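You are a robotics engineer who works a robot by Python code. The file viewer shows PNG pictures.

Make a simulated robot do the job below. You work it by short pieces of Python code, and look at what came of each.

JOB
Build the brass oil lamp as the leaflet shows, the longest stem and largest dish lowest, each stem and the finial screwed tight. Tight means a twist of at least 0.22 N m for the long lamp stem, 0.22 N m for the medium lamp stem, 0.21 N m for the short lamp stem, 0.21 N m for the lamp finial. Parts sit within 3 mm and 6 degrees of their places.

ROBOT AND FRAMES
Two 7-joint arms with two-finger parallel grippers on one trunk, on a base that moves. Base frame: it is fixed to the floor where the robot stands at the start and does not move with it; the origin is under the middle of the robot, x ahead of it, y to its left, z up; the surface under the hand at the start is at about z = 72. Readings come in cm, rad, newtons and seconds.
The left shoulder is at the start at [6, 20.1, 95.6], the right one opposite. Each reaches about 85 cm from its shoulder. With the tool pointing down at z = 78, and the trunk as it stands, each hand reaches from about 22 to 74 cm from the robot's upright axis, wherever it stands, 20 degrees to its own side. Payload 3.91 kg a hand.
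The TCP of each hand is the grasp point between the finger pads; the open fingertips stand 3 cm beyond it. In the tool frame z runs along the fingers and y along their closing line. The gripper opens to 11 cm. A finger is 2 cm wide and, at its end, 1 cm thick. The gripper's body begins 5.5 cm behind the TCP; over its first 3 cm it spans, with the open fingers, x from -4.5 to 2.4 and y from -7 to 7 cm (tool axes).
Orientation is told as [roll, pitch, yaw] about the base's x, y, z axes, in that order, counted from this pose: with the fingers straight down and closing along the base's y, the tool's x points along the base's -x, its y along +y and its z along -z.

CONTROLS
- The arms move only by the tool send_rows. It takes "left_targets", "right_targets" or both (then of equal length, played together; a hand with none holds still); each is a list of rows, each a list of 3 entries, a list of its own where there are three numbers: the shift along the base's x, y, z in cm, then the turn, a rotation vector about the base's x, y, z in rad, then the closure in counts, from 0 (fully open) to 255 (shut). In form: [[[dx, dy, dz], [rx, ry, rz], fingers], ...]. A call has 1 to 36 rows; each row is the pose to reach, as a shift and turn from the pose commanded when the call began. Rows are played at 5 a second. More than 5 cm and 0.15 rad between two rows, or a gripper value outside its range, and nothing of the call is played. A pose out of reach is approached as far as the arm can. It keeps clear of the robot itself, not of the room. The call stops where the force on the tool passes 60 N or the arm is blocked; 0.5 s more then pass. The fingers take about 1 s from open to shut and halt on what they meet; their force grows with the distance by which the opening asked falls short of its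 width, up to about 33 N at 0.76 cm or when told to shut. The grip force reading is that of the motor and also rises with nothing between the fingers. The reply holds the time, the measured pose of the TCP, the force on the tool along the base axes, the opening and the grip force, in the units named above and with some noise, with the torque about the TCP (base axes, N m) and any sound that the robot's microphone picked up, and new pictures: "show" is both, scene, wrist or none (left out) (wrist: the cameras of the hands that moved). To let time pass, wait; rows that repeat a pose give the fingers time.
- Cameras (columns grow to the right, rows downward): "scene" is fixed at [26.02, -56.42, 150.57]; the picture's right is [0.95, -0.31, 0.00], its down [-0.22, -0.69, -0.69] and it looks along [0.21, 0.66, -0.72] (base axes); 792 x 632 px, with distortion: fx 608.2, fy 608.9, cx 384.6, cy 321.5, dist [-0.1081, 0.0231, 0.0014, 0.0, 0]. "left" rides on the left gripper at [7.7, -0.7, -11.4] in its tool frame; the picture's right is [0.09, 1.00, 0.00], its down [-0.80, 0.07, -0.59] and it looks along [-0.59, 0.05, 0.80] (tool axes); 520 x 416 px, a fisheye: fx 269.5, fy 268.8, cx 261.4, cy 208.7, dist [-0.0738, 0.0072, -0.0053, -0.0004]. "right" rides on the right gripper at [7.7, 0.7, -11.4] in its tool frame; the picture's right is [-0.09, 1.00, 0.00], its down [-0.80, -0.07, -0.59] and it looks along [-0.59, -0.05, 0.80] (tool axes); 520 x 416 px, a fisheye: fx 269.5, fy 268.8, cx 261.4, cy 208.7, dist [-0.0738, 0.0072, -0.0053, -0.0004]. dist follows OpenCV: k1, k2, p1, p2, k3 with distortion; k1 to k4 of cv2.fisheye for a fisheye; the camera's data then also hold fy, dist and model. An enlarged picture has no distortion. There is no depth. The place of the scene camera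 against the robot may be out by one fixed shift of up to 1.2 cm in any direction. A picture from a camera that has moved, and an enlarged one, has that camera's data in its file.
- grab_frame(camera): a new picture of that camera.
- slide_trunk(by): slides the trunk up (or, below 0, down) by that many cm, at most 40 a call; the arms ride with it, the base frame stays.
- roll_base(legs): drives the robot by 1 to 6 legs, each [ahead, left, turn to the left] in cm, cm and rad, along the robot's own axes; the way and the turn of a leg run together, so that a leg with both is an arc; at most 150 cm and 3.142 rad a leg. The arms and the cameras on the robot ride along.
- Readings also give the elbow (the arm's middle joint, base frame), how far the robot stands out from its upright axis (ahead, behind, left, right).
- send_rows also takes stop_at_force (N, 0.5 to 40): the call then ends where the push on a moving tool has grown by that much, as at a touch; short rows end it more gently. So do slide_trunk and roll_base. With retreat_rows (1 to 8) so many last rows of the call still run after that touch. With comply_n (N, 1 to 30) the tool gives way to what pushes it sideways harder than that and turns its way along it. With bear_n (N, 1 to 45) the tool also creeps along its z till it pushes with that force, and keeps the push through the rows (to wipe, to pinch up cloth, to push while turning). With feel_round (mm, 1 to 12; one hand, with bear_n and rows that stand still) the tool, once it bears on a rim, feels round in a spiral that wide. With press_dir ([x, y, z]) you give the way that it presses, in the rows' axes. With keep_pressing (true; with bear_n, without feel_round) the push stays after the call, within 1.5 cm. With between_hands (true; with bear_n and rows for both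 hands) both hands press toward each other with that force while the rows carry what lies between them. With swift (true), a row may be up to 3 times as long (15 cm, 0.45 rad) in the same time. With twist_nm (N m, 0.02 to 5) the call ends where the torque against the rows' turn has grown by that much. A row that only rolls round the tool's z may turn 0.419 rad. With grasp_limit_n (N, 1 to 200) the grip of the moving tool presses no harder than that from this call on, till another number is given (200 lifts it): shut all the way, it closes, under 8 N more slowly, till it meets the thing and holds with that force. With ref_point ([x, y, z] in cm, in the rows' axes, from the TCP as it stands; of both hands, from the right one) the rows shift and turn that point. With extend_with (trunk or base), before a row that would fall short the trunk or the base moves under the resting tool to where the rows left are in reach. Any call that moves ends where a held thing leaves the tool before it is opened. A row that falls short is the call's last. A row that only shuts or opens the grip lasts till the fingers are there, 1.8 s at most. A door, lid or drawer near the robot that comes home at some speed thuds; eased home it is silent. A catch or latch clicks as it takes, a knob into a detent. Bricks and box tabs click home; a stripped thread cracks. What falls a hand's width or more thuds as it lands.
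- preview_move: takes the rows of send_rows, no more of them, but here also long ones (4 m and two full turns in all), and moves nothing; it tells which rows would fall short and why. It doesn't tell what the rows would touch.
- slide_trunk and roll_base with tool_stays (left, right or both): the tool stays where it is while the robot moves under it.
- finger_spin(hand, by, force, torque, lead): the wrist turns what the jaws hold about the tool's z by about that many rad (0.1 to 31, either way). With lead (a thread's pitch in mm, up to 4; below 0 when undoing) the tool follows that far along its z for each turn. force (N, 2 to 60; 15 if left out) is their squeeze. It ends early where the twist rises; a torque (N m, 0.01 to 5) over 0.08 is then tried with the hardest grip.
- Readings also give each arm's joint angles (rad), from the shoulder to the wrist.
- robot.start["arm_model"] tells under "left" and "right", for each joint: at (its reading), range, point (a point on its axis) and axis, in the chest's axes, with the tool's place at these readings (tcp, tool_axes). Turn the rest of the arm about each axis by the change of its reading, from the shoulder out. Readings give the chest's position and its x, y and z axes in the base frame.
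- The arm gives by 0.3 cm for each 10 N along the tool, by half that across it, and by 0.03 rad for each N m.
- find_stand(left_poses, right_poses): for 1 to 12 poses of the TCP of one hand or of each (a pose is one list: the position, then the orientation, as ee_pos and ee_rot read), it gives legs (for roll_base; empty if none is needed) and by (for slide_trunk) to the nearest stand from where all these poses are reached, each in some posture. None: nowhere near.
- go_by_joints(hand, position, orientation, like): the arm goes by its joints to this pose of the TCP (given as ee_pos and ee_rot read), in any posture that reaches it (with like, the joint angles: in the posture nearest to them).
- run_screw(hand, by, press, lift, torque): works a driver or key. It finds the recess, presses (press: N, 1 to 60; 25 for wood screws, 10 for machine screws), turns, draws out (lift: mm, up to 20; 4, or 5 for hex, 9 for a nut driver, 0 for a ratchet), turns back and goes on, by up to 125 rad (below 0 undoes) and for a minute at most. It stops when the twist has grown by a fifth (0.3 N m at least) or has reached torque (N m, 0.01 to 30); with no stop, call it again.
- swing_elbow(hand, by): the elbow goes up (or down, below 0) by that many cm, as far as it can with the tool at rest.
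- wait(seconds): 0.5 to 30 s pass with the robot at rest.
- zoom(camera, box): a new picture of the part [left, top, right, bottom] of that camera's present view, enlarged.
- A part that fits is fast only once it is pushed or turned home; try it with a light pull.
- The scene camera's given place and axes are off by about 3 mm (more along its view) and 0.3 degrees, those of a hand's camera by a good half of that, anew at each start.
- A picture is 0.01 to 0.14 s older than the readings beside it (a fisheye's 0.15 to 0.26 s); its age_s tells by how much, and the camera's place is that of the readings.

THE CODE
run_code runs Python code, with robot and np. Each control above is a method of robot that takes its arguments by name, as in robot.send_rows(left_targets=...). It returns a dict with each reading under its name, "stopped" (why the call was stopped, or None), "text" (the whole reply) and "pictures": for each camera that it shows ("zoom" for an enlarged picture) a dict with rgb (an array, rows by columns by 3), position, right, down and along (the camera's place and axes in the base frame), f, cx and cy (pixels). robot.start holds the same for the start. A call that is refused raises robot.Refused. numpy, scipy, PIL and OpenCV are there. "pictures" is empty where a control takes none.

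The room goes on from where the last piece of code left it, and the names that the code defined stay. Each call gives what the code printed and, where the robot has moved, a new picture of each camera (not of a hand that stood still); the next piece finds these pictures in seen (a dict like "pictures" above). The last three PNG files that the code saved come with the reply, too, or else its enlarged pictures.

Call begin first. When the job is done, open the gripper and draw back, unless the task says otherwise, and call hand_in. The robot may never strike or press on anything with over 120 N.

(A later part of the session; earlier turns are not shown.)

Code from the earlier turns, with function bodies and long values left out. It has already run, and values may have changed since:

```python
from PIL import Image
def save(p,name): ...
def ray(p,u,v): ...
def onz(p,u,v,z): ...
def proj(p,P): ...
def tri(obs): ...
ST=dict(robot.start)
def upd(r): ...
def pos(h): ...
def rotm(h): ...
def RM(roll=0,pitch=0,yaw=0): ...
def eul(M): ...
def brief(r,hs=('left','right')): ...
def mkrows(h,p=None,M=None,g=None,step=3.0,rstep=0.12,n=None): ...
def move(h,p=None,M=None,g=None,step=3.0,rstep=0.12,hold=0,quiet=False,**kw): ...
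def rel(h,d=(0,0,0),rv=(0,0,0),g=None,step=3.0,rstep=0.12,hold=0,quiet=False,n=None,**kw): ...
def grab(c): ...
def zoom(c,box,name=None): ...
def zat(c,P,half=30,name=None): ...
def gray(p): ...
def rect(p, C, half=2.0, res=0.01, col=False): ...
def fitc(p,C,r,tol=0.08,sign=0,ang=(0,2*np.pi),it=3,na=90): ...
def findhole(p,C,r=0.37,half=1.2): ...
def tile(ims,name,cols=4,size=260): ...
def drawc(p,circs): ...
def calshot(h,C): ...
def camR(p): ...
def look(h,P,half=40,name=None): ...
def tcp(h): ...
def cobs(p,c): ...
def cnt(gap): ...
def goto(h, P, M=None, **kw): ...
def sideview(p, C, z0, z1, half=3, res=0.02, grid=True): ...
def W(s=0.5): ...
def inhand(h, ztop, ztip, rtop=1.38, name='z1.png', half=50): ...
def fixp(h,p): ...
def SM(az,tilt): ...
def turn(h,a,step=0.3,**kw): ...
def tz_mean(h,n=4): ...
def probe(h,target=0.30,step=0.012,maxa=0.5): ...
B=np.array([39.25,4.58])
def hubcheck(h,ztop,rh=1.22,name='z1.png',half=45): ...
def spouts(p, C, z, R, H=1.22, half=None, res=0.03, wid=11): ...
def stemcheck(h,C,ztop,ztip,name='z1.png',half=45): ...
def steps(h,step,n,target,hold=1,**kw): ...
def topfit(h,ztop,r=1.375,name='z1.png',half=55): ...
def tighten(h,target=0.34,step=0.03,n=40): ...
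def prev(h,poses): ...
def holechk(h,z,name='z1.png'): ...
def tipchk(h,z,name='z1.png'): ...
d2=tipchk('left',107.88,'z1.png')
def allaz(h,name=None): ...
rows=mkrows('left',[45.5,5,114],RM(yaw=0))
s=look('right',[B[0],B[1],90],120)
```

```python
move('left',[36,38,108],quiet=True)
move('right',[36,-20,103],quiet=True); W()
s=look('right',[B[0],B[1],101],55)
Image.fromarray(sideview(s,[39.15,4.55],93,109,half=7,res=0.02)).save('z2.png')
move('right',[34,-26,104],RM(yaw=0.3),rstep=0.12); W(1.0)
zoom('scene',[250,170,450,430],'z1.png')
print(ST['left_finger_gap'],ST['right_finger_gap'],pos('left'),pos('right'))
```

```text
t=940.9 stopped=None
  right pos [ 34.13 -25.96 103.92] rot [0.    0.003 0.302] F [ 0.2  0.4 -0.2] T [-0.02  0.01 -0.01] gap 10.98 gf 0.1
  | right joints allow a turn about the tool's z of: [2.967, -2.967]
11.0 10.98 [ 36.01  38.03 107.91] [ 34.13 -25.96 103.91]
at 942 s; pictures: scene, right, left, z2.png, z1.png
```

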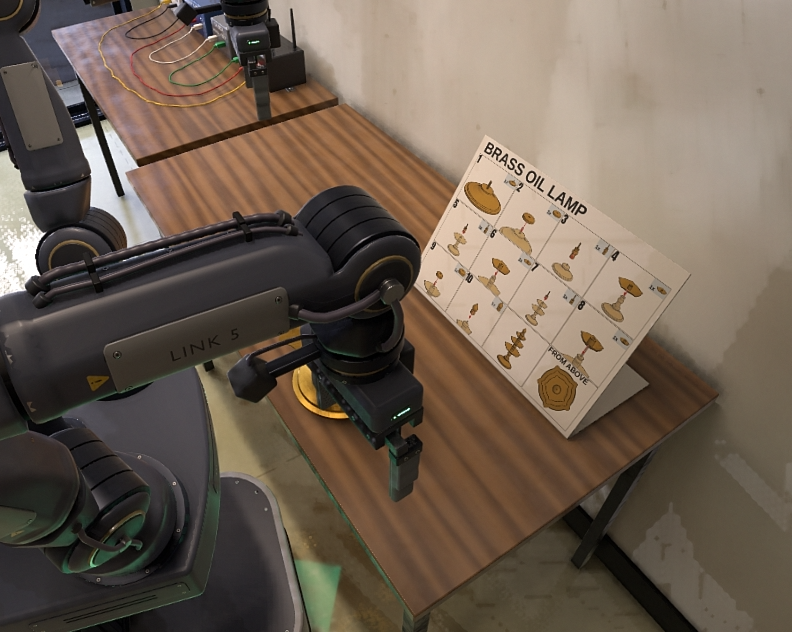

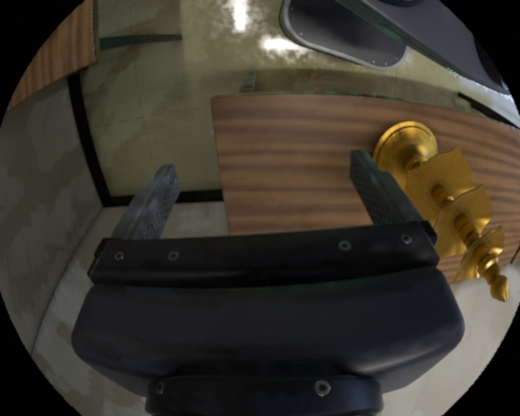

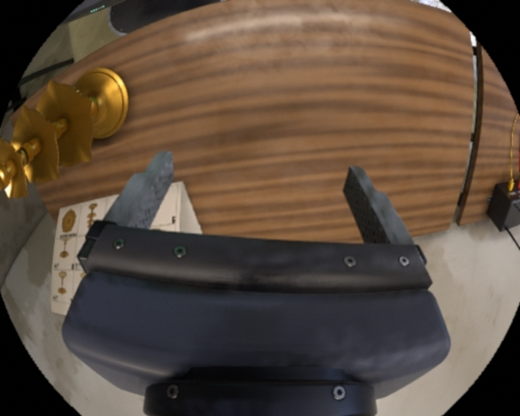

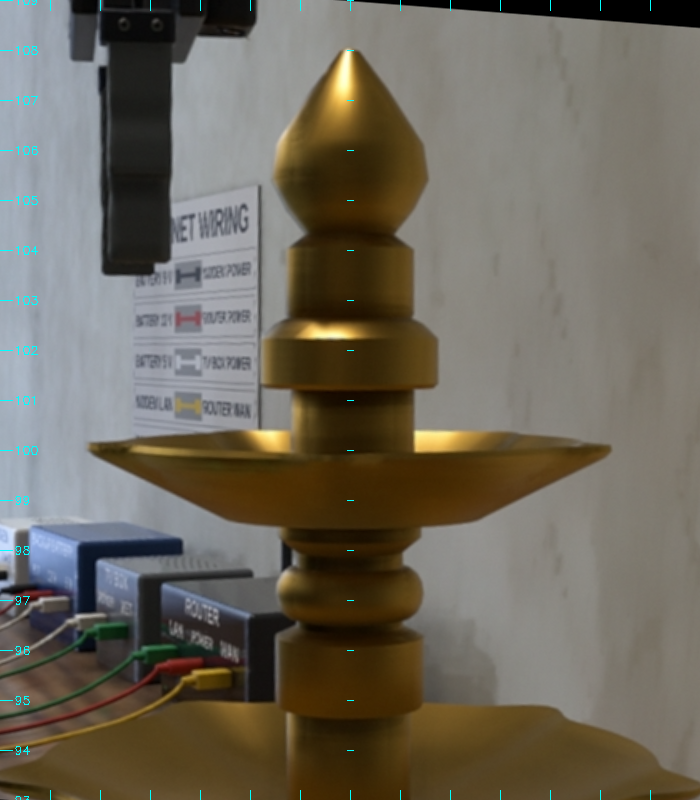

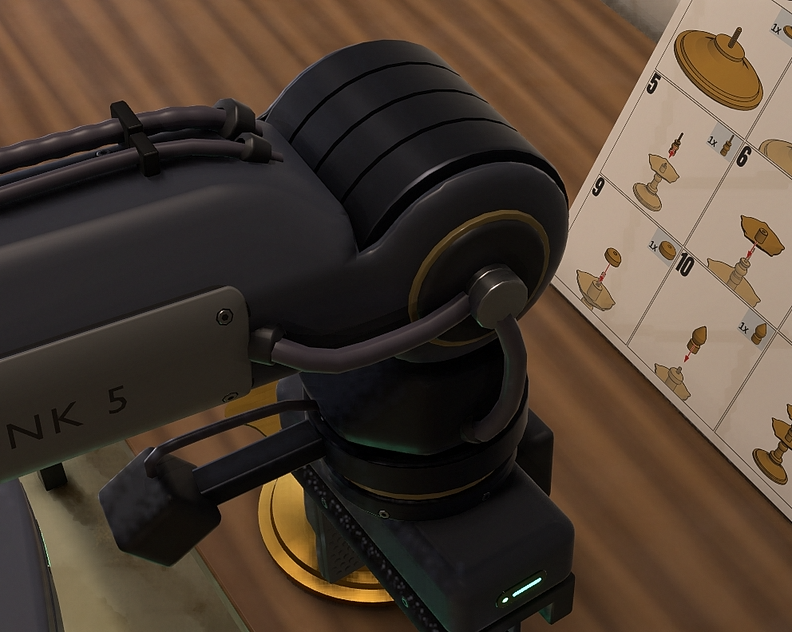

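Request:
hand_in()

```text
Handed in.
```

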